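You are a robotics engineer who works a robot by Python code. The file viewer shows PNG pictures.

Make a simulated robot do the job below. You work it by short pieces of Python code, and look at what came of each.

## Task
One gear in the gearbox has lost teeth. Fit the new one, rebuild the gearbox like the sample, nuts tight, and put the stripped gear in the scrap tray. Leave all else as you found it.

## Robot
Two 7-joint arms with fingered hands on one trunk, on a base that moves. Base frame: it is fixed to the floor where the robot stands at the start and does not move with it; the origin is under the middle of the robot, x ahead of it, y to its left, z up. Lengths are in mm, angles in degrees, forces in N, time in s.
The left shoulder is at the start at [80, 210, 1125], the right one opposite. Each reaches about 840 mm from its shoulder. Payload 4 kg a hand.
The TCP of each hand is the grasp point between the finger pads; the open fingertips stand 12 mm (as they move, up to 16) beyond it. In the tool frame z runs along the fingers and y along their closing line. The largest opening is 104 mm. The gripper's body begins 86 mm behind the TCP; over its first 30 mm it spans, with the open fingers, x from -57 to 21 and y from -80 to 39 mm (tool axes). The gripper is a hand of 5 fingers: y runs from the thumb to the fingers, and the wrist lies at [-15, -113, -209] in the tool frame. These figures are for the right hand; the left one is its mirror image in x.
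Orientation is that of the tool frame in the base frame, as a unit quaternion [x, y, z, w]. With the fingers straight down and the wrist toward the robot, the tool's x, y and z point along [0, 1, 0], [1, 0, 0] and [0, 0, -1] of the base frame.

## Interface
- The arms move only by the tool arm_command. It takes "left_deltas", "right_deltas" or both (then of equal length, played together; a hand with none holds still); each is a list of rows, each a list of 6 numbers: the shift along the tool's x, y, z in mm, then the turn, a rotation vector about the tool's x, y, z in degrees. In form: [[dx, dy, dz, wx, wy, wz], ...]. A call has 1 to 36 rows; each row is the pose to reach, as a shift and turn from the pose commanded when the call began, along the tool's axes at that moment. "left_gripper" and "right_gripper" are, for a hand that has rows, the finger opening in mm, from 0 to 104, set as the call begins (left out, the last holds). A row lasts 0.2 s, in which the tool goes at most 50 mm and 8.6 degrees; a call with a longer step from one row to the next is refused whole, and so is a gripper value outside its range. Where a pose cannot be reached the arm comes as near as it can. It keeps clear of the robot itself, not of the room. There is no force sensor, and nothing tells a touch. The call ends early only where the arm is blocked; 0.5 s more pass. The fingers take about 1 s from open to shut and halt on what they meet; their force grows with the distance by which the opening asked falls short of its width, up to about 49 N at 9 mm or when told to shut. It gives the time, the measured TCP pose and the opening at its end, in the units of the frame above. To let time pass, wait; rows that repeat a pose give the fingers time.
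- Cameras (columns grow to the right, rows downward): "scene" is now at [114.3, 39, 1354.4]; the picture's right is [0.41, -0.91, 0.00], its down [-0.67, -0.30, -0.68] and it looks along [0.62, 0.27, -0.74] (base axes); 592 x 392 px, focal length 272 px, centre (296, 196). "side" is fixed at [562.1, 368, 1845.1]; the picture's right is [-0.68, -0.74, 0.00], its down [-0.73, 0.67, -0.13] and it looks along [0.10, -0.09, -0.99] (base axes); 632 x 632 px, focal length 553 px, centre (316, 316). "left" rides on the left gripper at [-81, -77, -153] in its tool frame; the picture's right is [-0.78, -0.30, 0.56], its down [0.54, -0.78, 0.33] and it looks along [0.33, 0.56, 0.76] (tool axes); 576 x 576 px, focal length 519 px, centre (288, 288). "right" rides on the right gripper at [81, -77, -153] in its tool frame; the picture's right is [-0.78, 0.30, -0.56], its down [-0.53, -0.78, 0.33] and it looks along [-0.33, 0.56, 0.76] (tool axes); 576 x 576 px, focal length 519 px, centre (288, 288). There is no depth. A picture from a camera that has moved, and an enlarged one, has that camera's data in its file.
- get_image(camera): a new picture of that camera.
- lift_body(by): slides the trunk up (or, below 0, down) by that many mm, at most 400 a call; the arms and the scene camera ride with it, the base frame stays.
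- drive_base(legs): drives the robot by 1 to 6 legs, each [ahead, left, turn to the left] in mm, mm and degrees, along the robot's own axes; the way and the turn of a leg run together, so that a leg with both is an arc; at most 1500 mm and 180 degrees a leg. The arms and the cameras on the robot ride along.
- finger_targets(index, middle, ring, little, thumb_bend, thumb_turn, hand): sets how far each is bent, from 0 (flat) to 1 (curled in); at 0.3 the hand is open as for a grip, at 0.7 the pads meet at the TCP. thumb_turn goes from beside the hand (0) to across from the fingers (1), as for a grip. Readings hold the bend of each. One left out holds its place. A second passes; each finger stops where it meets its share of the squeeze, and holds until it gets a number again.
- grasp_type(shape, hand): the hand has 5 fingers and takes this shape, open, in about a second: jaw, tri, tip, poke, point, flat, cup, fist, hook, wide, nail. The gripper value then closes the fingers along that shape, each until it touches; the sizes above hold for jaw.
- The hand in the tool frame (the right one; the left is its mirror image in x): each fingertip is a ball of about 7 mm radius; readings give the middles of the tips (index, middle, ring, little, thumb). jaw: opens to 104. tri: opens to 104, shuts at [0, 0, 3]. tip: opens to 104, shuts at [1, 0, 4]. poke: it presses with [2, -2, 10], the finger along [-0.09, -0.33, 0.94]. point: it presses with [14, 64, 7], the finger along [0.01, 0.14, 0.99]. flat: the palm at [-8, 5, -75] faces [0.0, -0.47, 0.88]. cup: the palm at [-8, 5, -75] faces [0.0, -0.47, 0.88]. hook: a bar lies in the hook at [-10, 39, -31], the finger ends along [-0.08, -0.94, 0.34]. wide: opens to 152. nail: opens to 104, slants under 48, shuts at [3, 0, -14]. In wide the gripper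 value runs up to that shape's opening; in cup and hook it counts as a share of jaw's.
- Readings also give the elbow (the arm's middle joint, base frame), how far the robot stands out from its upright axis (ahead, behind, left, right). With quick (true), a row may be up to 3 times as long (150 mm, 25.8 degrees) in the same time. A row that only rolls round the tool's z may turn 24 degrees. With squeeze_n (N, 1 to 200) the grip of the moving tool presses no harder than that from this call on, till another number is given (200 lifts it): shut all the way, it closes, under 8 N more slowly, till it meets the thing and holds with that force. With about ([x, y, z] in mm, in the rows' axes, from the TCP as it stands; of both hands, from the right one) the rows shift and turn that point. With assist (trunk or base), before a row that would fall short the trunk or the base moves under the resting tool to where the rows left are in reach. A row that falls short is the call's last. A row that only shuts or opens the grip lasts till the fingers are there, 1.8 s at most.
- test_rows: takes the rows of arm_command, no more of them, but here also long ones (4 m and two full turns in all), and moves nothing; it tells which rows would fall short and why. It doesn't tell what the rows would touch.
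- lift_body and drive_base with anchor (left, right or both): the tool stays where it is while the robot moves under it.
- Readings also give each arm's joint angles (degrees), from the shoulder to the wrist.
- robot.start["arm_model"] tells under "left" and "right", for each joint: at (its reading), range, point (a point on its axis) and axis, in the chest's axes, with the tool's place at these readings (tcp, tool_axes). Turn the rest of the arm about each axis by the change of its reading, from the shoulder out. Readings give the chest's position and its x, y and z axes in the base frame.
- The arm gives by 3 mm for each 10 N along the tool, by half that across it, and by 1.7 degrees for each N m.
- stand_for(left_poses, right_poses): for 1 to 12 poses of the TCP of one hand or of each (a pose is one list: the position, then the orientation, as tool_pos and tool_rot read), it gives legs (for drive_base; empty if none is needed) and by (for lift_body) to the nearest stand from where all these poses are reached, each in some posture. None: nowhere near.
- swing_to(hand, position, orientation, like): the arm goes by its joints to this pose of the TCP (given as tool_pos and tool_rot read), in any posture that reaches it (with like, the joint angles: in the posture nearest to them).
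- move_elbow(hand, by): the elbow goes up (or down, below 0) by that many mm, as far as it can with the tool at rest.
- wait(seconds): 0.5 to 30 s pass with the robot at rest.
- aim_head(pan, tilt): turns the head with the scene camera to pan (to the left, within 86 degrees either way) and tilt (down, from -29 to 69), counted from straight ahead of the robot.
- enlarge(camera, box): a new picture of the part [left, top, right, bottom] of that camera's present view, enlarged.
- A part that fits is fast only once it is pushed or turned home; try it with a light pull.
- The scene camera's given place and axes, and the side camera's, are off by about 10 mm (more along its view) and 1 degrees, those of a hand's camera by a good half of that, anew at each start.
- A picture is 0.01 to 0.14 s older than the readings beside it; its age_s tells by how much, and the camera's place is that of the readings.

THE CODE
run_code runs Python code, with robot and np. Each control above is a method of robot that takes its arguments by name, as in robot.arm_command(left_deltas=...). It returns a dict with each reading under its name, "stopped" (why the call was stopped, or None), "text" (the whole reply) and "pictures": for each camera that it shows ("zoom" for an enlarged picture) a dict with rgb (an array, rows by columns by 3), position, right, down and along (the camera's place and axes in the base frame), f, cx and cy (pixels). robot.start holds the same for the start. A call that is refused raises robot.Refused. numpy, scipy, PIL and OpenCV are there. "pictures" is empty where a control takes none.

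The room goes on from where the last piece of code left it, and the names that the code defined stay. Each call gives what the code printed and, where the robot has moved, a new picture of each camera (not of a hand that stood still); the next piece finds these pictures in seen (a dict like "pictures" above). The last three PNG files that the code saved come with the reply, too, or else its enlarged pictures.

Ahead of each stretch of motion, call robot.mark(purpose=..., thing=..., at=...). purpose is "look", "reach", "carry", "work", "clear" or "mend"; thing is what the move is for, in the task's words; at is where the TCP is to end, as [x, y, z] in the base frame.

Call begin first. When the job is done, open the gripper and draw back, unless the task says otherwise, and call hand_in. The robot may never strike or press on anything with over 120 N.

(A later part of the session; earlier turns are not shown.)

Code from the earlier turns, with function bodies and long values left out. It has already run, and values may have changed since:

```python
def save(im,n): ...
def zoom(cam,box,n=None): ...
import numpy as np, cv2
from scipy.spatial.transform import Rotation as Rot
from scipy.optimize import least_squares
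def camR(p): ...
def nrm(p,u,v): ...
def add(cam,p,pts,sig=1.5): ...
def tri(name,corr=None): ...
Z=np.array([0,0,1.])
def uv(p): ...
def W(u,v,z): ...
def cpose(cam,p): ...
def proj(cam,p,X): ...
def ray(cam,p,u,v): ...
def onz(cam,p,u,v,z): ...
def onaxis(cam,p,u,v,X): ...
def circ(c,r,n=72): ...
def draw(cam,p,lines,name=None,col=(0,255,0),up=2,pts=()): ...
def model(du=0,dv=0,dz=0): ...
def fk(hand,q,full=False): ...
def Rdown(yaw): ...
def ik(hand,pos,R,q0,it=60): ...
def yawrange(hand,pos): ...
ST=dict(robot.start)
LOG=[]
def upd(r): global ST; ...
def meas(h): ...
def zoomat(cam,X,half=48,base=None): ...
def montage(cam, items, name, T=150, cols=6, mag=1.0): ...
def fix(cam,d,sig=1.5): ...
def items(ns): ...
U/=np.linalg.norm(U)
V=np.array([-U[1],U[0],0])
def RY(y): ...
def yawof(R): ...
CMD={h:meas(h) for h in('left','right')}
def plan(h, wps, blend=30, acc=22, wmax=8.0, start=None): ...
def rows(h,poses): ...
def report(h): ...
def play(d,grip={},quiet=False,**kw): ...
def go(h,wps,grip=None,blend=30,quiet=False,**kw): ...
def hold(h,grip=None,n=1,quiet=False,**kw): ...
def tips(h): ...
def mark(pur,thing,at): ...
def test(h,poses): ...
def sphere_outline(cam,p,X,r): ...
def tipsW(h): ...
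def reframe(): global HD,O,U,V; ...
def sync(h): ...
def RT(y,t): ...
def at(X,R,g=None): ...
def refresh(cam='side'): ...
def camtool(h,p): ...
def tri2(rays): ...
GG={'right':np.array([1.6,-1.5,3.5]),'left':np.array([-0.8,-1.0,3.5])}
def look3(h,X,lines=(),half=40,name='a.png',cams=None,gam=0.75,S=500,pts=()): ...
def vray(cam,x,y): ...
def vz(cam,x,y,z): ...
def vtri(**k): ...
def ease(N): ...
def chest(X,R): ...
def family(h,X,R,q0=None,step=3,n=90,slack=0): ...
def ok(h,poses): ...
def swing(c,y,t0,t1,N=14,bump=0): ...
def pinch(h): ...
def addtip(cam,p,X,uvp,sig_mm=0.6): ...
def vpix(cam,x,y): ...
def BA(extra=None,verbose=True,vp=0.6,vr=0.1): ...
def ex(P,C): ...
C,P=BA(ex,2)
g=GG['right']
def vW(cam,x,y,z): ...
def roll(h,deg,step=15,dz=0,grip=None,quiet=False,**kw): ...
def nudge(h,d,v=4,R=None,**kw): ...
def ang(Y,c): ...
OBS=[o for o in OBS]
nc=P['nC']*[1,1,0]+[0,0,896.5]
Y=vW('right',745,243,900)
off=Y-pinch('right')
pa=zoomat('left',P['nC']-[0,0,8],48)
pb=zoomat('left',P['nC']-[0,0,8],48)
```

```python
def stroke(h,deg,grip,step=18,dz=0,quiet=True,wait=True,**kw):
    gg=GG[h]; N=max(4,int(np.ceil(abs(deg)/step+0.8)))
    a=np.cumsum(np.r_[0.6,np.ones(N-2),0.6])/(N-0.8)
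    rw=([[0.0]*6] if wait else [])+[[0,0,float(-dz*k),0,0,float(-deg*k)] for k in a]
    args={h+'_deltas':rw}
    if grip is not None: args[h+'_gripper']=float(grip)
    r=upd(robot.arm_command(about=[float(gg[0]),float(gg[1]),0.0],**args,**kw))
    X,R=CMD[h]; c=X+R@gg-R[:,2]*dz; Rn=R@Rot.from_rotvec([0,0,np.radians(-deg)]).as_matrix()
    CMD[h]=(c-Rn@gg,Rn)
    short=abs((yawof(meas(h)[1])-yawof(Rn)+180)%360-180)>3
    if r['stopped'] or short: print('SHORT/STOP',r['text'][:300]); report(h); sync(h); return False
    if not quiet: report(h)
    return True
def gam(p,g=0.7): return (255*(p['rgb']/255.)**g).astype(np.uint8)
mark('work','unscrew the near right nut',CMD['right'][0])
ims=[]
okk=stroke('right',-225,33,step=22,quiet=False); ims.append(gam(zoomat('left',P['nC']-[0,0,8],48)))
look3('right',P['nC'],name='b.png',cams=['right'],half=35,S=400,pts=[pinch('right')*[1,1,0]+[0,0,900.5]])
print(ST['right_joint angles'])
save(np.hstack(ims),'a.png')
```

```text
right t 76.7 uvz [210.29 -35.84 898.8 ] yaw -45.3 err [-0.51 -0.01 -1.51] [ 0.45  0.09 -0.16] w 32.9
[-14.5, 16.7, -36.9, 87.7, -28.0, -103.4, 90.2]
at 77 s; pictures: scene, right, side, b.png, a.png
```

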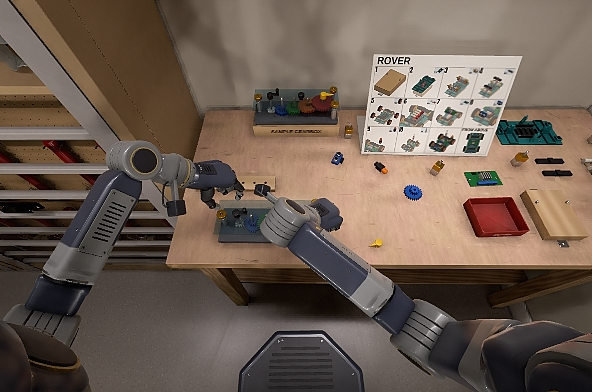

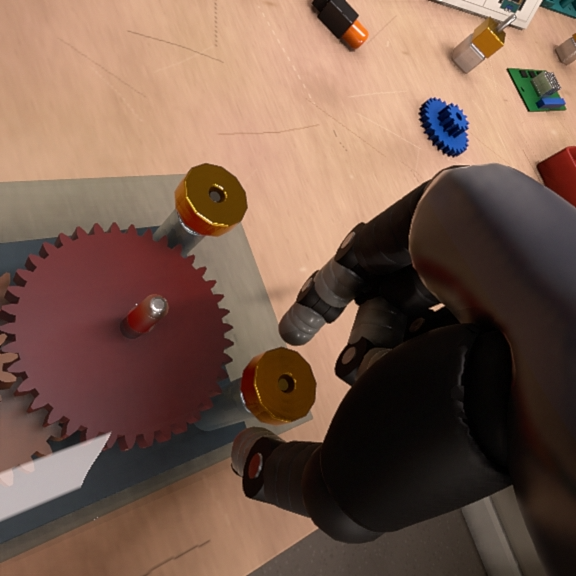

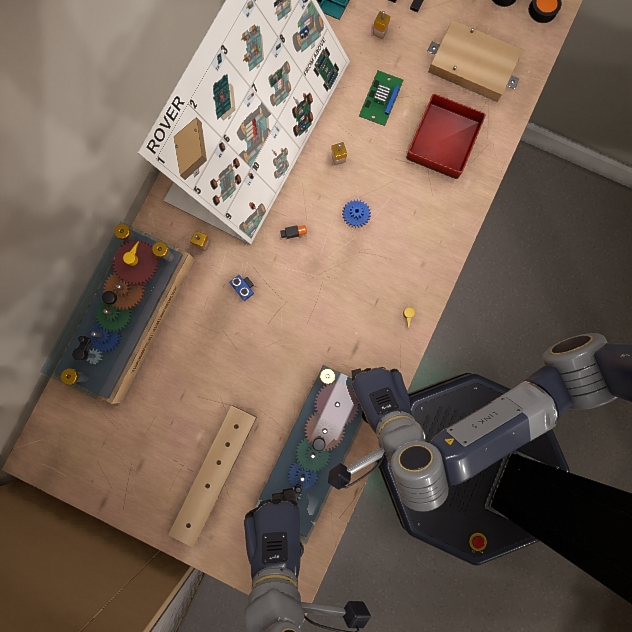

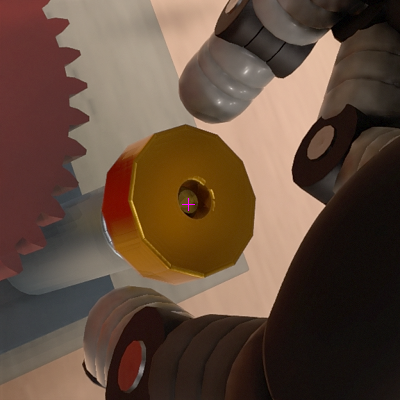

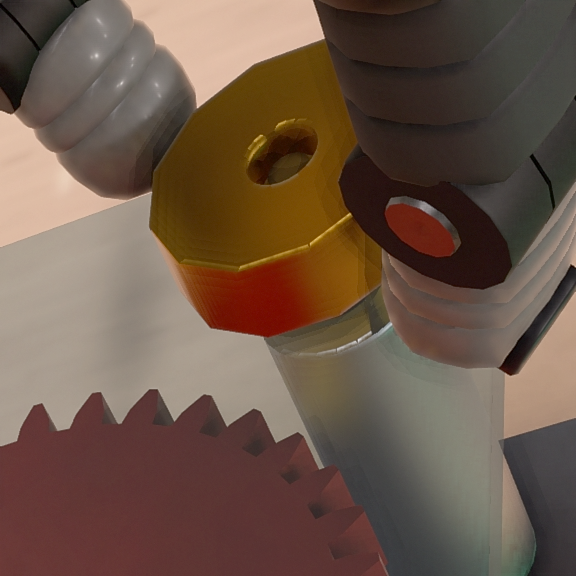

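```python
CMD['right']=CMD['right']
r=nudge('right',1.6*U-0.7*V+[0,0,0.5],quiet=True)
ims=[]
okk=stroke('right',210,0,dz=1.5,quiet=False); print(tips('right')); ims.append(gam(zoomat('left',P['nC']-[0,0,8],48)))
if okk and ST['right_gripper_width']>15:
    okk=stroke('right',-210,32,step=22,dz=-0.9)
    if okk:
        okk=stroke('right',210,0,dz=1.5,quiet=False); print(tips('right')); ims.append(gam(zoomat('left',P['nC']-[0,0,8],48)))
save(np.hstack(ims),'a.png')
look3('right',P['nC'],name='b.png',cams=['right'],half=35,S=400,pts=[pinch('right')*[1,1,0]+[0,0,901.5]])
```

```text
right t 81.5 uvz [210.96 -34.71 900.9 ] yaw 165.0 err [ 0.24  2.42 -1.41] [-0.21  0.15  0.16] w 18.7
[[ -0.3  16.3   4.6]
 [ -8.7  -3.  -58.1]
 [ -0.1 -18.1   3.1]]
right t 89.1 uvz [209.12 -35.81 901.4 ] yaw 164.8 err [-1.59  1.32 -1.51] [ 0.26  0.51 -0.  ] w 18.2
[[  0.3  17.    3.9]
 [ -8.4  -2.5 -59.4]
 [ -2.3 -18.2   3.2]]
at 89 s; pictures: scene, right, side, a.png, b.png
```

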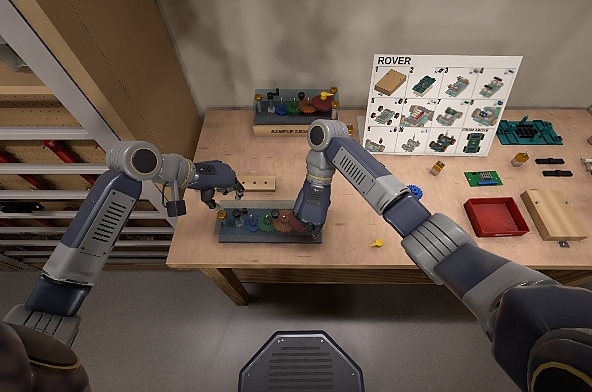

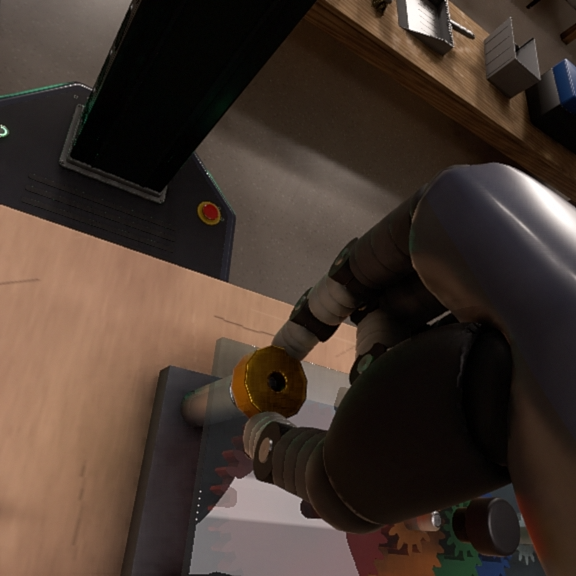

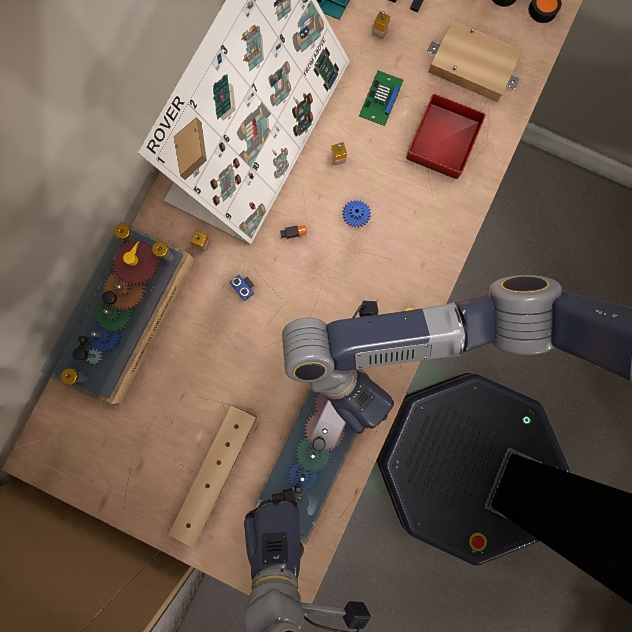

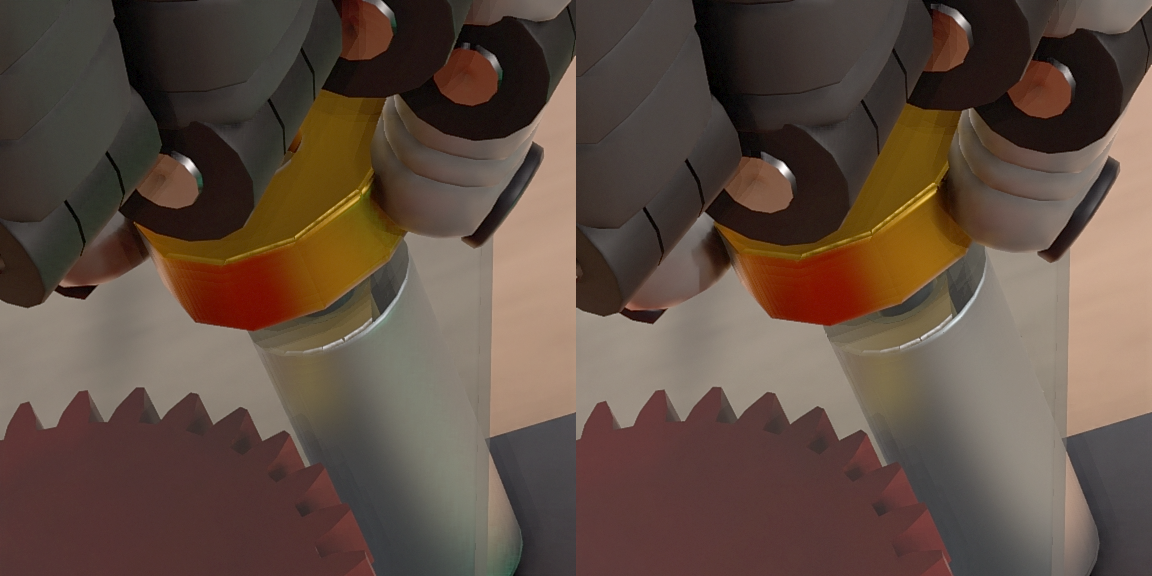

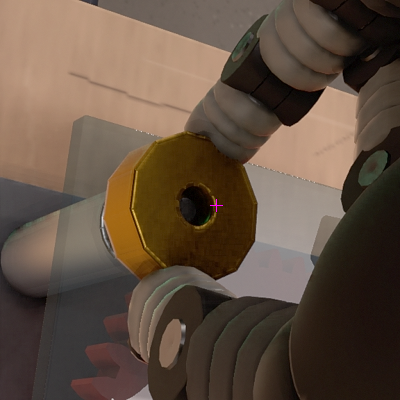

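```python
okk=stroke('right',-75,36,step=20,dz=-1.0,quiet=False); print(tips('right'))
look3('right',P['nC'],name='a.png',cams=['right','left','scene'],half=35,S=450,pts=[pinch('right')*[1,1,0]+[0,0,902.2]])
```

```text
right t 91.6 uvz [212.43 -35.08 901.6 ] yaw 89.2 err [ 1.65  0.93 -0.31] [ 0.    0.   -0.62] w 37.5
[[ -0.3  25.6   3.2]
 [ -9.7  -4.  -47.5]
 [ -0.9 -26.2   2.9]]
at 92 s; pictures: scene, right, side, a.png
```

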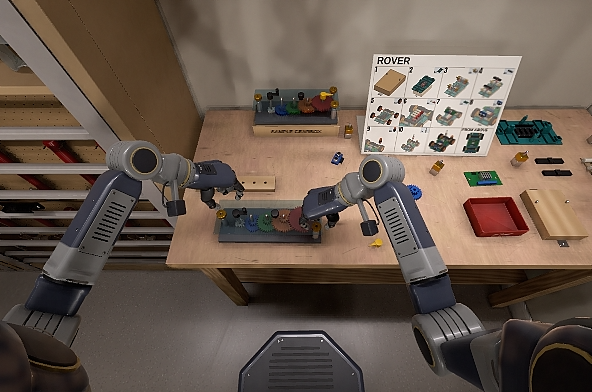

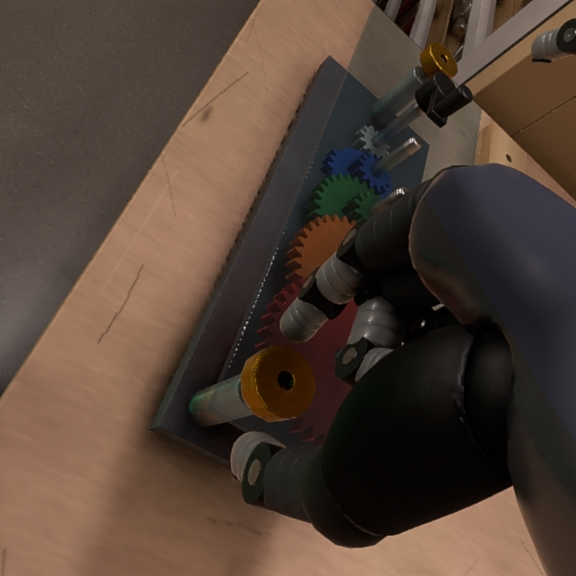

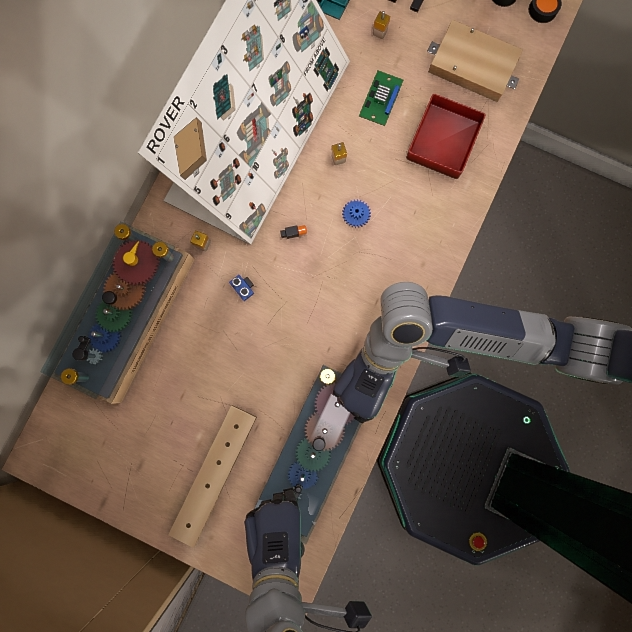

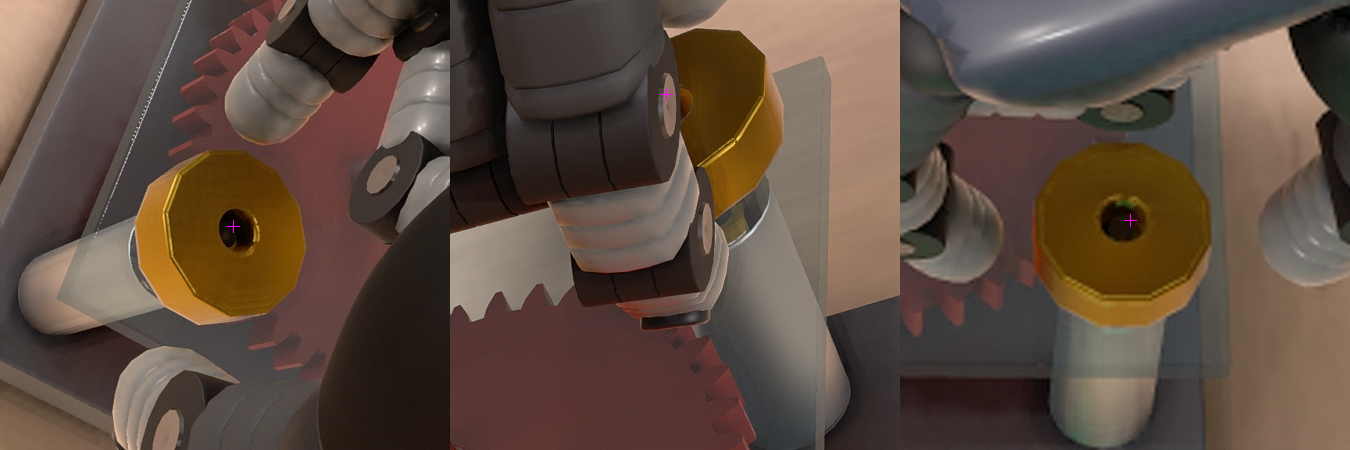

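```python
def orbit(h,cen_off,n,sgn=1,r=17.8,yi=26.2,rise=1.6,per=12,dz0=0,enter=True,leave=True,back=0.7):
    # cen_off: nut axis minus pinch axis (world, level). The index tip circles the nut; the tool does not turn.
    X,R=CMD[h]; ey=R[:,1]*[1,1,0]; ey/=np.linalg.norm(ey); ex=np.cross(Z,ey)
    r0=yi-GG[h][1]; base=X+cen_off*[1,1,0]-r0*ey
    ps=[]; N=int(round(n*per))
    for k in range(1,N+1):
        ph=2*np.pi*k/per*sgn; rr=r
        if k==1: rr=r+(r0-r)*0.35
        if k==N: rr=r0
        if k==N-1: rr=r+(r0-r)*0.2
        ps.append((base+rr*(np.cos(ph)*ey+np.sin(ph)*ex)-(0 if k==N else back)*ey+Z*(dz0*min(1,k/2)+rise*k/per*sgn),R))
    return ps
Y=vW('right',237,232,902.2); off=Y-pinch('right'); print(off@np.array([U,V,Z]).T)
pa=zoomat('left',P['nC']-[0,0,8],48)
ps_=orbit('right',off,2,dz0=0.3); t=ok('right',ps_); print(t)
if 'every' in t:
    mark('work','unscrew the near right nut',ps_[-1][0])
    r=play({'right':ps_})
pb=zoomat('left',P['nC']-[0,0,8],48)
save(np.hstack([gam(pa),gam(pb)]),'b.png')
look3('right',P['nC'],name='a.png',cams=['right','scene'],half=35,S=450,pts=[pinch('right')*[1,1,0]+[0,0,905.4]])
```

```text
[0.46 0.8  4.1 ]
every row is in reach
right t 96.9 uvz [210.38 -35.34 902.7 ] yaw 89.7 err [-0.86 -0.14 -2.71] [-0.04 -0.22 -0.17] w 37.6
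at 97 s; pictures: scene, side, b.png, a.png
```

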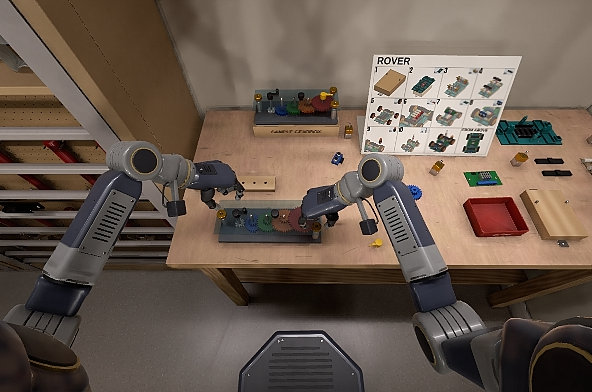

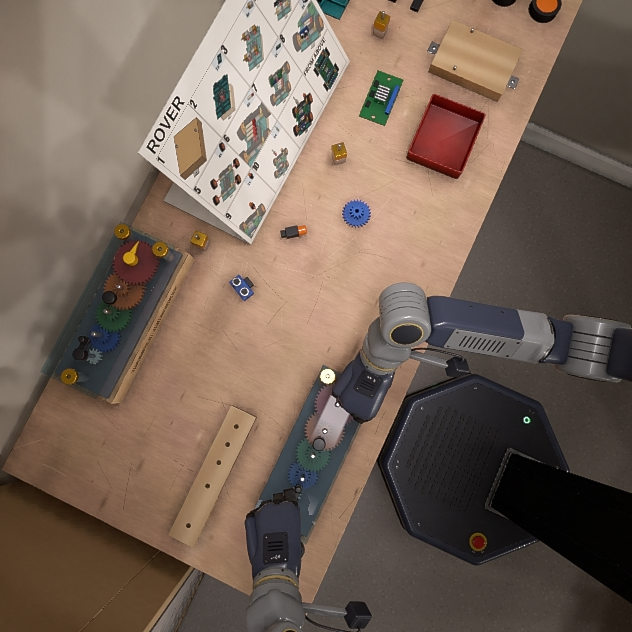

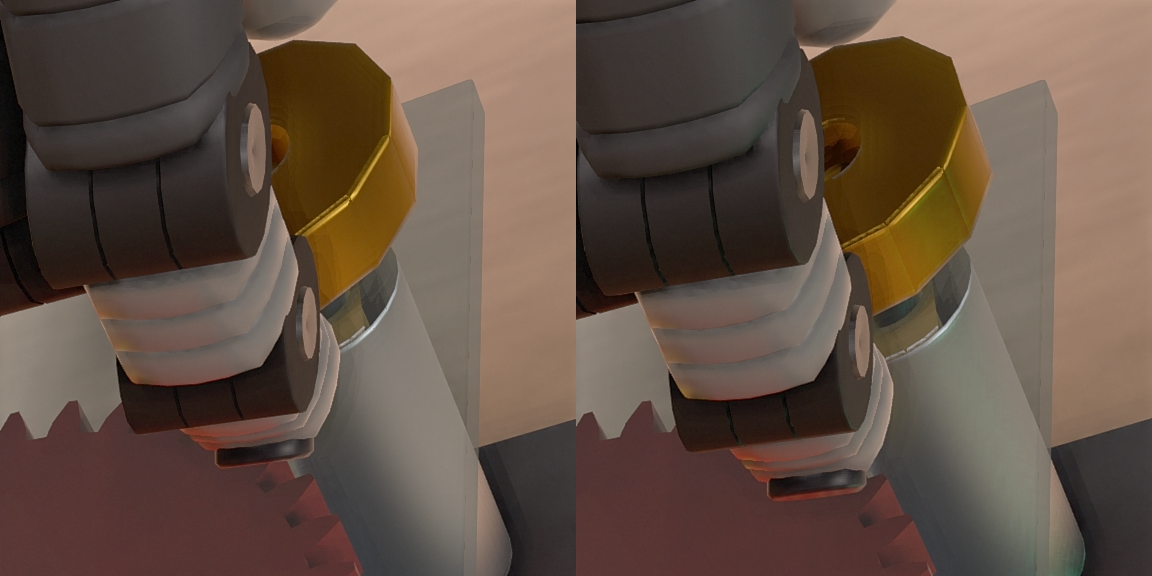

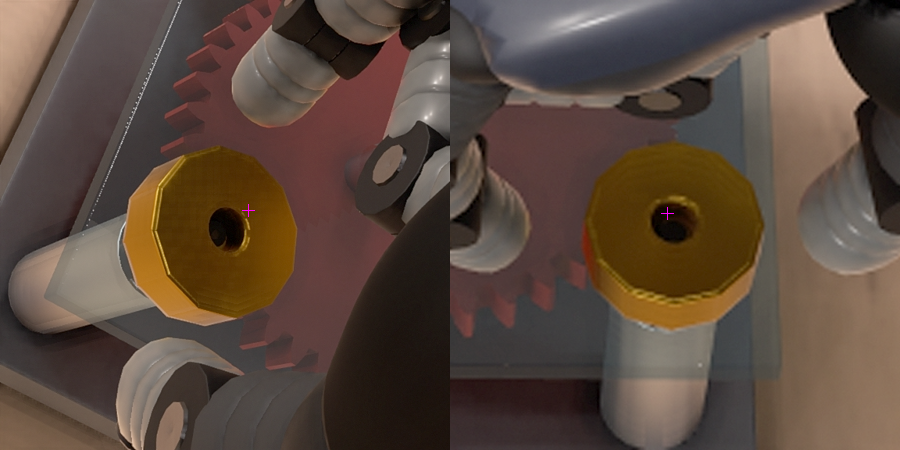

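```python
print(tips('right'),ST['chest position'],LOG[-2]['chest position'])
Y=vtri(right=(228,229),scene=(674,219))
look3('right',P['nC']-[0,0,20],name='a.png',cams=['scene','left'],half=45,S=700,lines=[circ(P['nC']+[0,0,dz],12.3) for dz in (0,3)]+[circ(P['nC']-[0,0,18],7.5),circ(P['nB'],12.3)])
```

```text
[[  0.7  26.    4.1]
 [ -9.7  -4.  -47.5]
 [ -0.9 -26.2   2.9]] [103.9, 192.3, 1325.1] [103.7, 192.2, 1324.7]
tri [212.34 -34.46 899.19] [0.6, 0.6]
at 97 s; pictures: a.png
```

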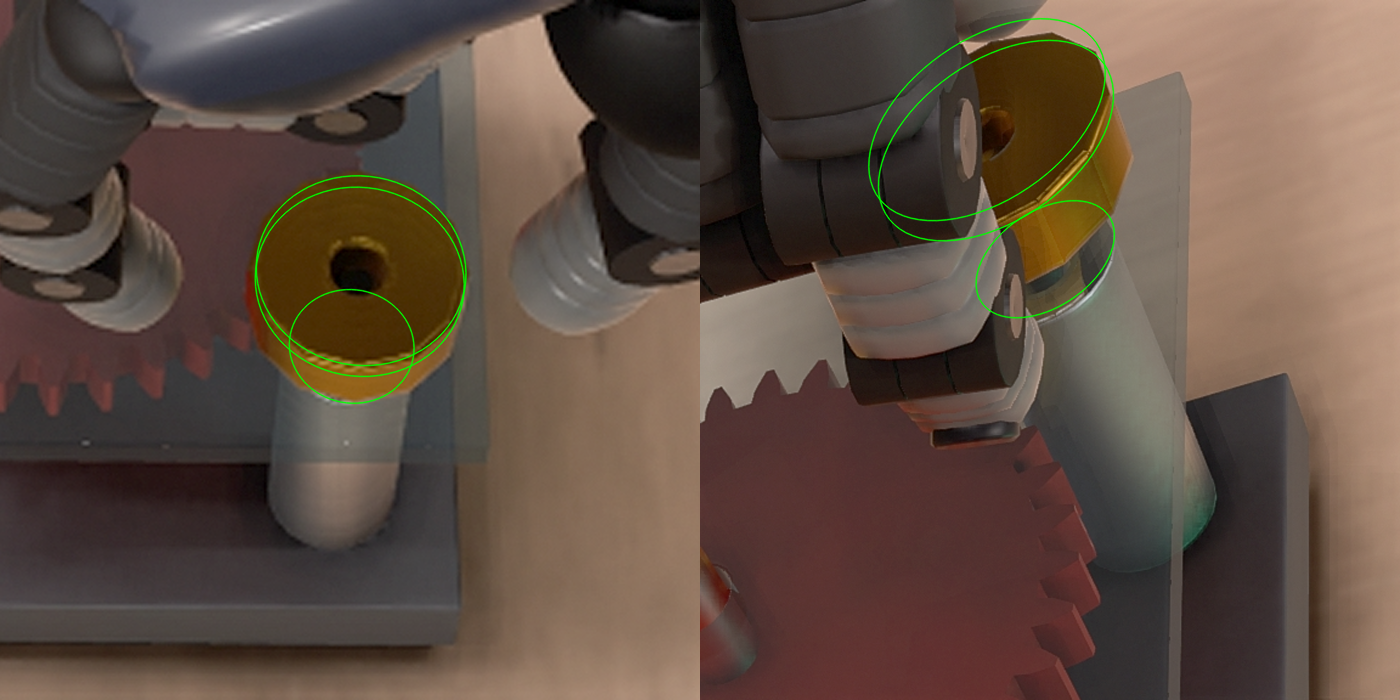

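```python
pa=zoomat('left',P['nC']-[0,0,8],48)
ps_=orbit('right',0.8*U,2,r=14.8,dz0=-2.0,rise=1.2)
r=play({'right':ps_}); print(tips('right'))
pb=zoomat('left',P['nC']-[0,0,8],48)
save(np.hstack([gam(pa),gam(pb)]),'b.png')
look3('right',P['nC'],name='a.png',cams=['right','scene'],half=35,S=450,pts=[pinch('right')*[1,1,0]+[0,0,905]])
```

```text
right t 102.2 uvz [211.79 -34.5  905.2 ] yaw 89.7 err [-0.25  0.7  -0.61] [-0.04 -0.22 -0.17] w 37.3
[[  0.7  26.    4.1]
 [ -9.7  -4.  -47.5]
 [ -0.9 -26.2   2.9]]
at 102 s; pictures: scene, side, b.png, a.png
```

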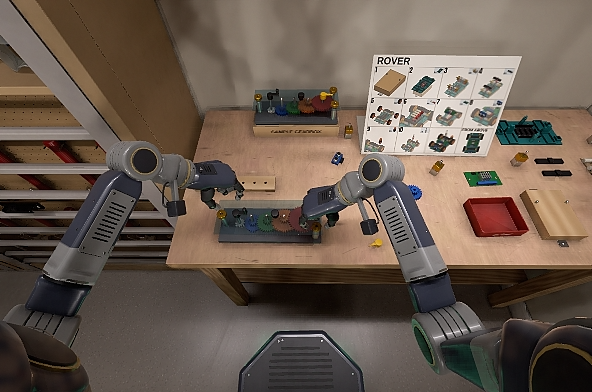

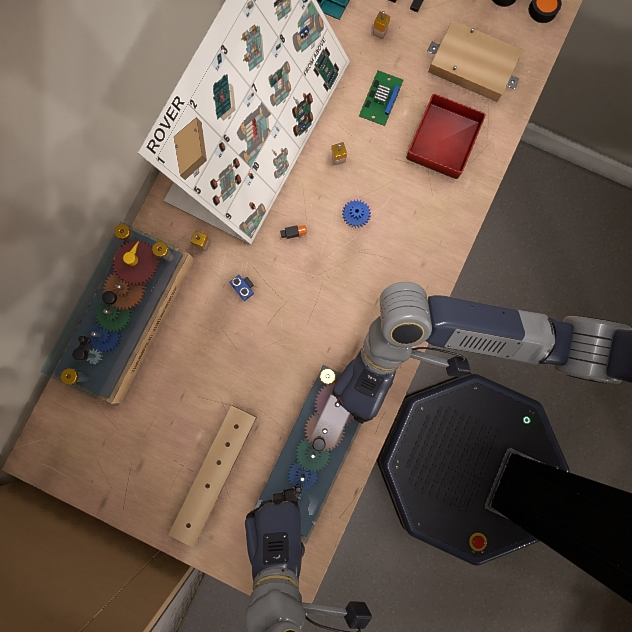

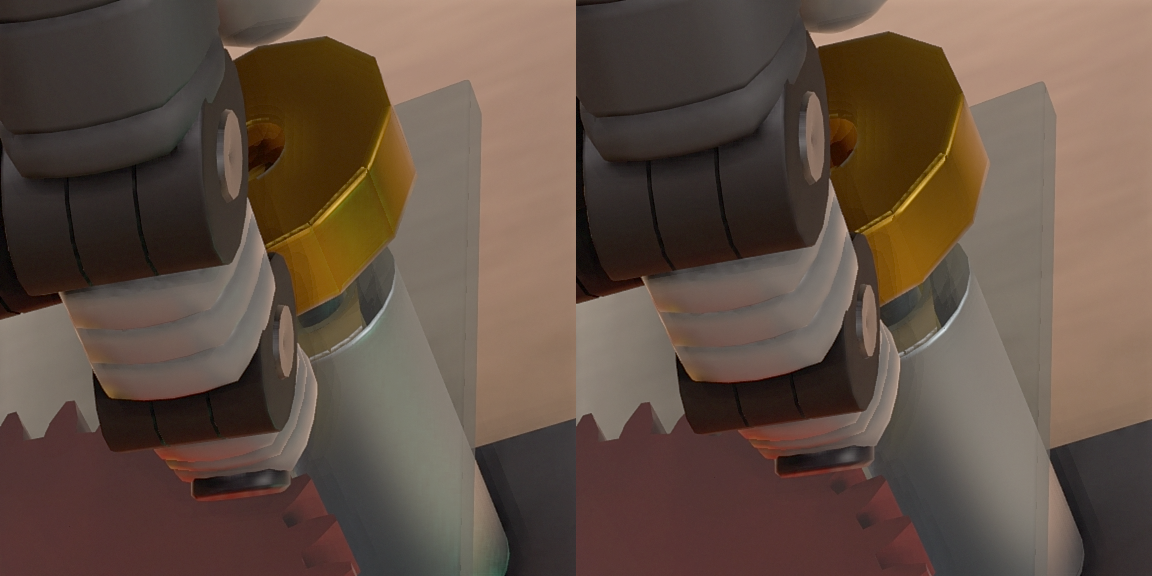

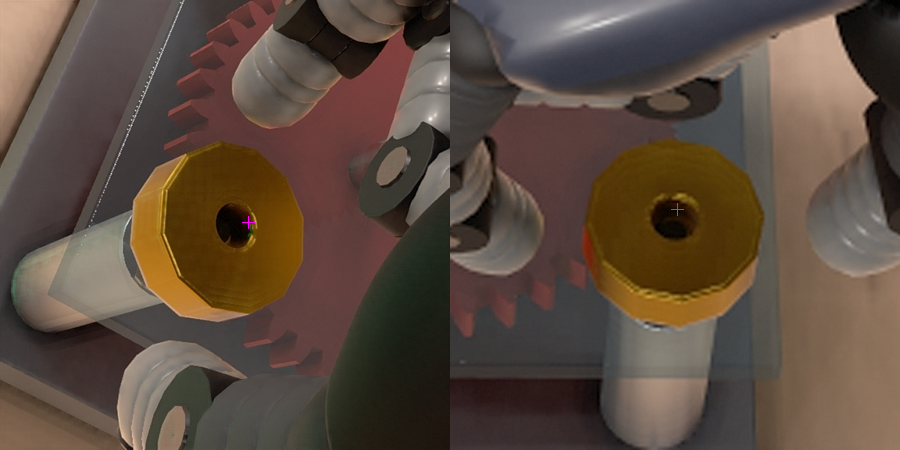

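```python
def nutfit(h,ztop,show=None):
    # nut axis from its silhouette in the hand camera; returns world offset from the pinch axis and the top's height
    c=pinch(h)*[1,1,0]+[0,0,ztop]; p=zoomat(h,c-[0,0,4],64); im=p['rgb'].astype(float)
    m=((im[...,2]<0.36*im[...,0])&(im[...,0]>28)&((im[...,1]>0.42*im[...,0])|(im[...,2]<0.2*im[...,0]))).astype(np.uint8)
    m=cv2.morphologyEx(m,cv2.MORPH_OPEN,np.ones((5,5),np.uint8)); m=cv2.morphologyEx(m,cv2.MORPH_CLOSE,np.ones((7,7),np.uint8))
    n,lab,st,ce=cv2.connectedComponentsWithStats(m); q=proj(h,p,c)[0]
    k=max(range(1,n),key=lambda i: st[i,4]/(1+(np.linalg.norm(ce[i]-q)/90)**4))
    hull=cv2.convexHull(np.argwhere(lab==k)[:,::-1].astype(np.float32)+0.5); M=cv2.moments(hull); obs=np.array([M['m10']/M['m00'],M['m01']/M['m00']])
    def sil(c):
        H=cv2.convexHull(proj(h,p,np.vstack([circ(c-[0,0,0.3],12.15),circ(c-[0,0,8.7],12.15)])).astype(np.float32)); M=cv2.moments(H); return np.array([M['m10']/M['m00'],M['m01']/M['m00']]),M['m00']
    s=least_squares(lambda x:sil(np.r_[x,ztop])[0]-obs,c[:2],diff_step=2e-4); cc=np.r_[s.x,ztop]; ar=M['m00']/sil(cc)[1]
    if show: draw(h,p,[circ(cc,12.15),circ(cc,2.8)],show,up=0.7)
    return (cc-c)*[1,1,0],ar
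def stroke(h,deg,grip,step=18,d=(0,0,0),quiet=True,wait=True,**kw):
    gg=GG[h]; N=max(4,int(np.ceil(abs(deg)/step+0.8))); X,R=CMD[h]; d=np.array(d,float); dt=R.T@d
    a=np.cumsum(np.r_[0.6,np.ones(N-2),0.6])/(N-0.8)
    rw=([[0.0]*6] if wait else [])+[[float(x) for x in dt*k]+[0,0,float(-deg*k)] for k in a]
    args={h+'_deltas':rw}
    if grip is not None: args[h+'_gripper']=float(grip)
    r=upd(robot.arm_command(about=[float(gg[0]),float(gg[1]),0.0],**args,**kw))
    c=X+R@gg+d; Rn=R@Rot.from_rotvec([0,0,np.radians(-deg)]).as_matrix()
    CMD[h]=(c-Rn@gg,Rn)
    short=abs((yawof(meas(h)[1])-yawof(Rn)+180)%360-180)>3
    if r['stopped'] or short: print('SHORT/STOP',r['text'][:300]); report(h); sync(h); return False
    if not quiet: report(h)
    return True
UVZ=lambda d: np.array(d)@np.array([U,V,Z]).T
zn=903.4
off,ar=nutfit('right',zn,'c.png'); print(UVZ(off),ar)
mark('work','unscrew the near right nut',CMD['right'][0])
okk=stroke('right',-135,None,step=22,d=off+[0,0,-2.2],wait=False,quiet=False)
ims=[]
for i in range(2):
    off,ar=nutfit('right',zn); print('open',UVZ(off),round(ar,3),'z',pinch('right')[2]-zn)
    if not okk or np.linalg.norm(off)>3.5: break
    okk=stroke('right',195,0,d=[0,0,1.7]+0.8*U,squeeze_n=6,quiet=False); zn+=0.68; print(tips('right')[[0,2]].ravel()); ims.append(gam(zoomat('left',P['nC']-[0,0,4],48)))
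    if not okk or ST['right_gripper_width']<15 or i==1: break
    okk=stroke('right',-195,32,step=22,d=off*0.7+[0,0,-1.0]-0.8*U)
if ims: save(np.hstack(ims),'a.png')
```

```text
[ 0.73 -1.1   0.  ] 1.086415808685814
right t 104.2 uvz [216.55 -34.45 901.9 ] yaw -45.3 err [ 2.16  2.38 -1.71] [ 0.25 -0.07 -0.16] w 37.2
open [-4.49 -0.59  0.  ] 1.072 z -5.001316285633948
at 104 s; pictures: scene, right, side, c.png
```

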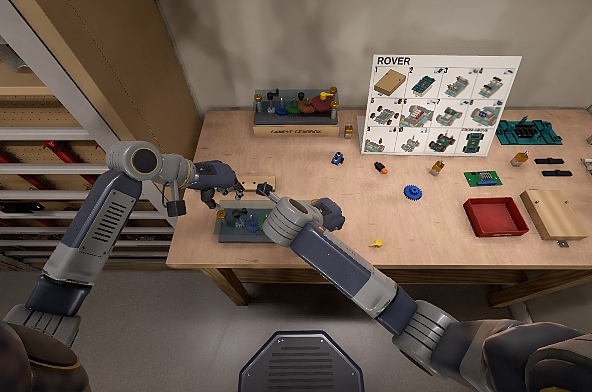

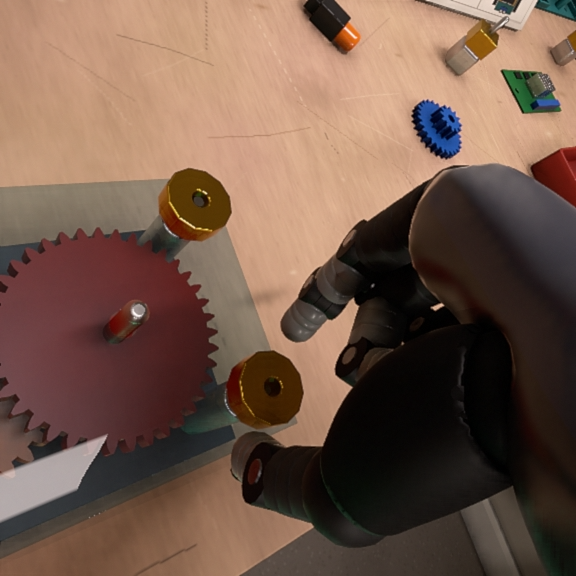

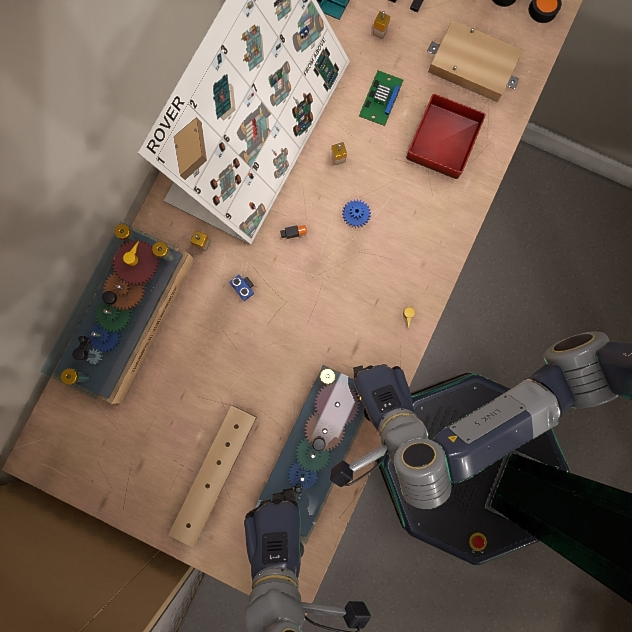

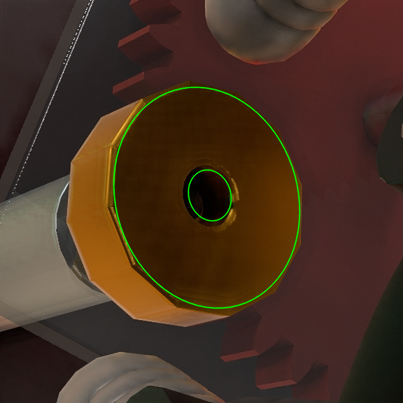

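```python
def cpinch(h): return CMD[h][0]+CMD[h][1]@GG[h]
def stroke(h,deg,grip,step=18,d=(0,0,0),pre=None,quiet=True,wait=True,**kw):
    gg=GG[h]; N=max(4,int(np.ceil(abs(deg)/step+0.8))); X,R=CMD[h]; d=np.array(d,float); dt=R.T@d
    p0=np.zeros(3) if pre is None else R.T@np.array(pre,float)
    a=np.cumsum(np.r_[0.6,np.ones(N-2),0.6])/(N-0.8)
    first=[float(x) for x in p0]+[0.0]*3
    rw=([first] if pre is not None else [])+([first] if wait else [])+[[float(x) for x in p0+(dt-p0)*k]+[0,0,float(-deg*k)] for k in a]
    args={h+'_deltas':rw}
    if grip is not None: args[h+'_gripper']=float(grip)
    r=upd(robot.arm_command(about=[float(gg[0]),float(gg[1]),0.0],**args,**kw))
    c=X+R@gg+d; Rn=R@Rot.from_rotvec([0,0,np.radians(-deg)]).as_matrix()
    CMD[h]=(c-Rn@gg,Rn)
    short=abs((yawof(meas(h)[1])-yawof(Rn)+180)%360-180)>3
    if r['stopped'] or short: print('SHORT/STOP',r['text'][:300]); report(h); sync(h); return False
    if not quiet: report(h)
    return True
NS=dict(zn=zn,cen=(cpinch('right')+0.6*off)*[1,1,0],n=0,zb=1.0)
def turn(h,deg,sq=6,pull=1.0,step=18):
    # one gripped stroke from the open, centred pose; deg>0 unscrews
    off,ar=nutfit(h,NS['zn']); c=cpinch(h); NS['cen']=NS['cen']+0.35*((c+off)*[1,1,0]-NS['cen'])
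    if np.linalg.norm(off)>6 or not 0.95<ar<1.2: print('bad fit',UVZ(off),ar); return False
    zt=NS['zn']-4+NS['zb']; rise=deg/360*1.25
    pre=off*0.8+Z*(zt-c[2]); d=(NS['cen']-c)*[1,1,0]+Z*(zt-c[2]+rise+pull)
    okk=stroke(h,deg,0,step=step,d=d,pre=pre,squeeze_n=sq); NS['zn']+=rise; NS['n']+=1
    t=tips(h); print(NS['n'],'off',UVZ(off)[:2],'ar %.3f'%ar,'w',ST[h+'_gripper_width'],'x',t[0,0],t[2,0],'y',t[0,1],t[2,1],'err',UVZ(meas(h)[0]-CMD[h][0]),'z %.1f'%(pinch(h)[2]-NS['zn']))
    return okk and ST[h+'_gripper_width']>15 and abs(t[2,0])<3.5
def back(h,deg,grip=33):
    c=cpinch(h); return stroke(h,deg,grip,step=22,d=(NS['cen']-c)*[1,1,0]+Z*(NS['zn']-4+NS['zb']-c[2]))
ims=[]
for i in range(3):
    okk=turn('right',195); ims.append(gam(zoomat('left',P['nC']-[0,0,2],48))[60:460,100:500])
    if not okk or i==2: break
    if not back('right',-195): break
save(np.hstack(ims),'a.png')
```

```text
1 off [-4.49 -0.6 ] ar 1.071 w 21.4 x 0.8 0.2 y 16.0 -20.7 err [ 1.13  0.47 -1.08] z -3.1
2 off [-0.77  2.47] ar 1.092 w 20.6 x -0.2 1.0 y 16.5 -17.9 err [ 2.28  2.37 -0.95] z -2.9
3 off [0.1  1.34] ar 1.075 w 19.9 x 0.2 0.2 y 17.7 -18.2 err [ 1.84  0.34 -0.83] z -2.8
at 121 s; pictures: scene, right, side, a.png
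```

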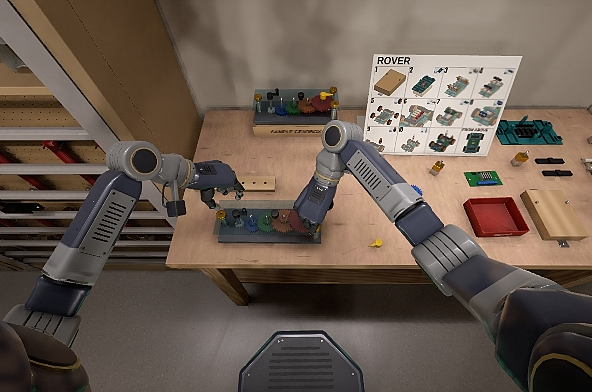

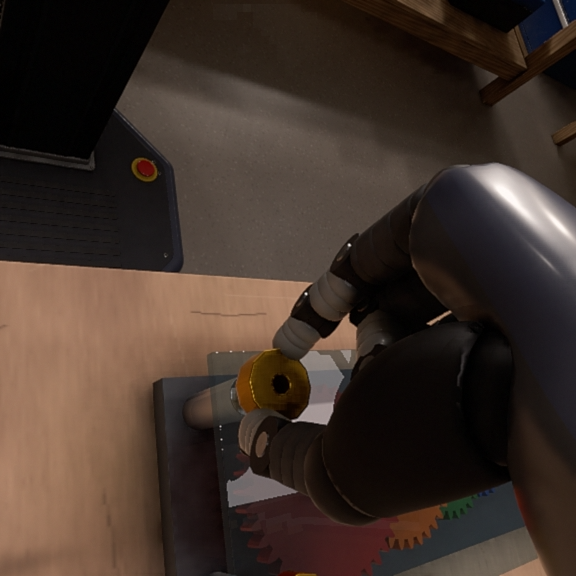

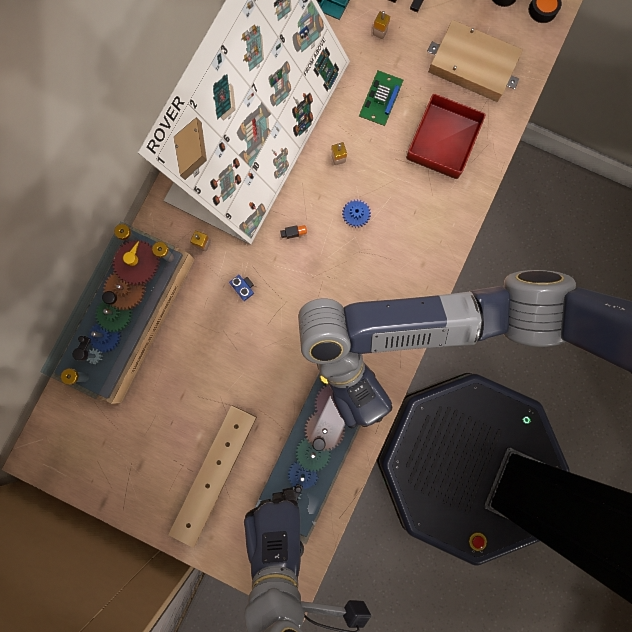

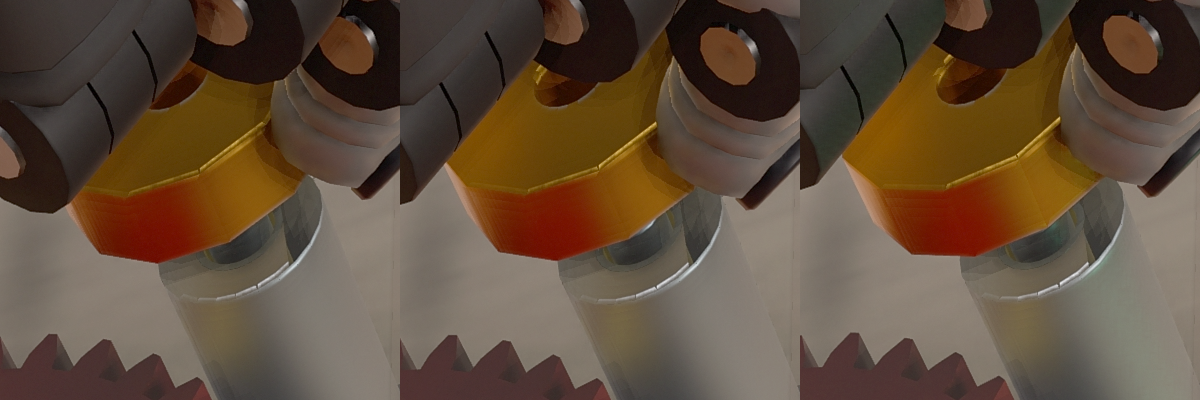

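```python
pa=gam(zoomat('left',P['nC']-[0,0,2],48))
mark('work','lift the near right nut',CMD['right'][0]+[0,0,3])
r=nudge('right',[0,0,3],v=2); print(tips('right'))
pb=gam(zoomat('left',P['nC']-[0,0,2],48))
save(np.hstack([pa,pb]),'a.png')
```

```text
right t 121.6 uvz [211.07 -35.51 908.8 ] yaw 149.4 err [ 2.03  0.81 -1.13] [ 0.25 -0.03 -0.41] w 19.9
[[  0.2  17.7   4.1]
 [ -9.3  -2.  -59.3]
 [  0.2 -18.2   2.8]]
at 122 s; pictures: scene, right, side, a.png
```

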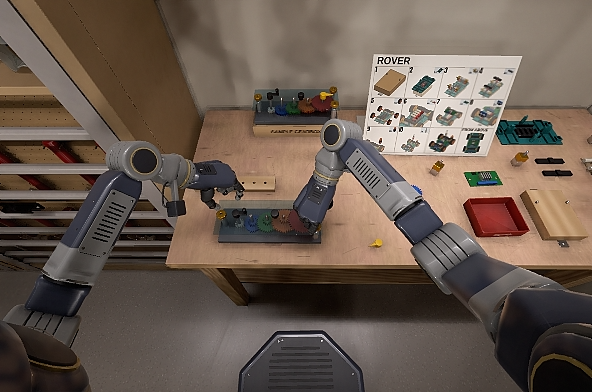

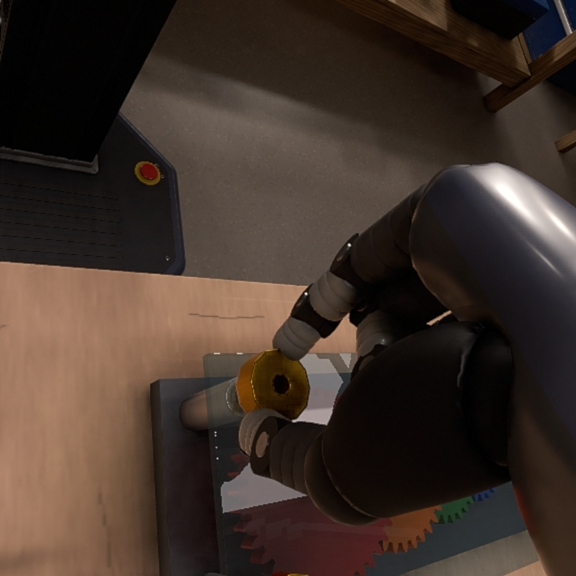

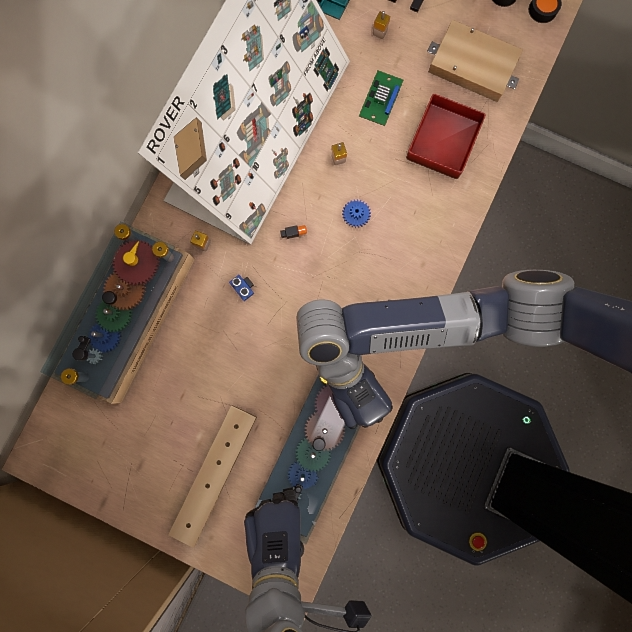

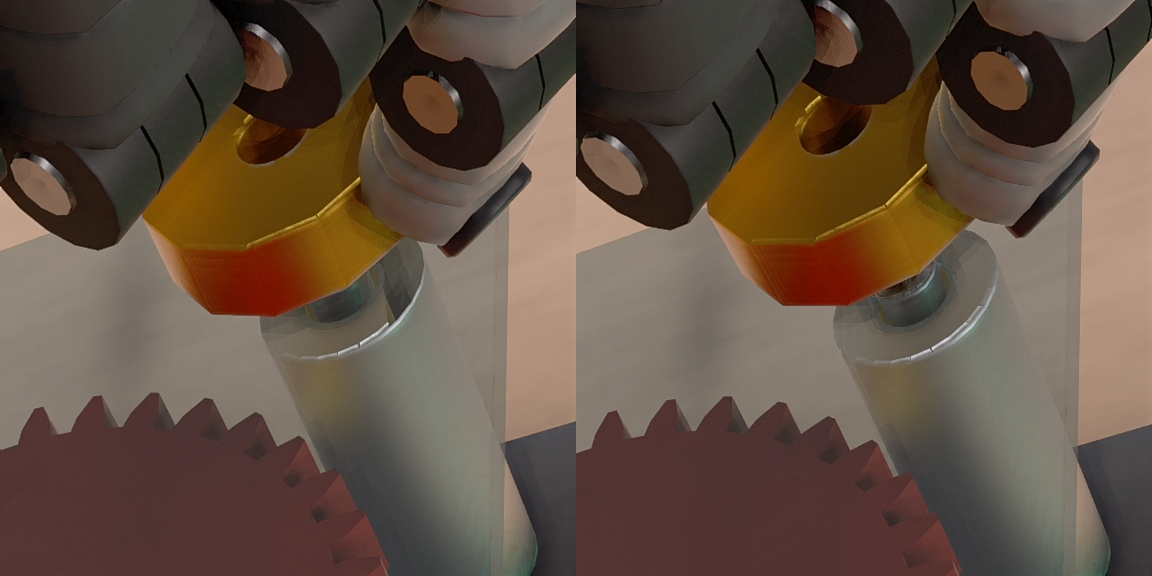

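```python
mark('carry','near right nut',CMD['right'][0]+[0,0,14])
X,R=CMD['right']; c=cpinch('right'); y0=yawof(R)
ps_=[(at(c+[0,0,z],RY(y0+a),g),RY(y0+a)) for z,a in [(1.5,5),(3.5,10),(6,14),(9,14),(13,10),(16,4)]]
r=play({'right':ps_}); print(tips('right'))
look3('right',pinch('right')-[0,0,8],name='a.png',cams=['right','left'],half=35,S=500)
```

```text
right t 123.2 uvz [210.55 -35.73 926.  ] yaw 153.7 err [1.49 0.64 0.07] [-0.11 -0.04 -0.11] w 19.9
[[  0.2  17.7   4.1]
 [ -9.3  -2.  -59.3]
 [ -0.8 -17.2   3. ]]
at 123 s; pictures: scene, right, side, a.png
```

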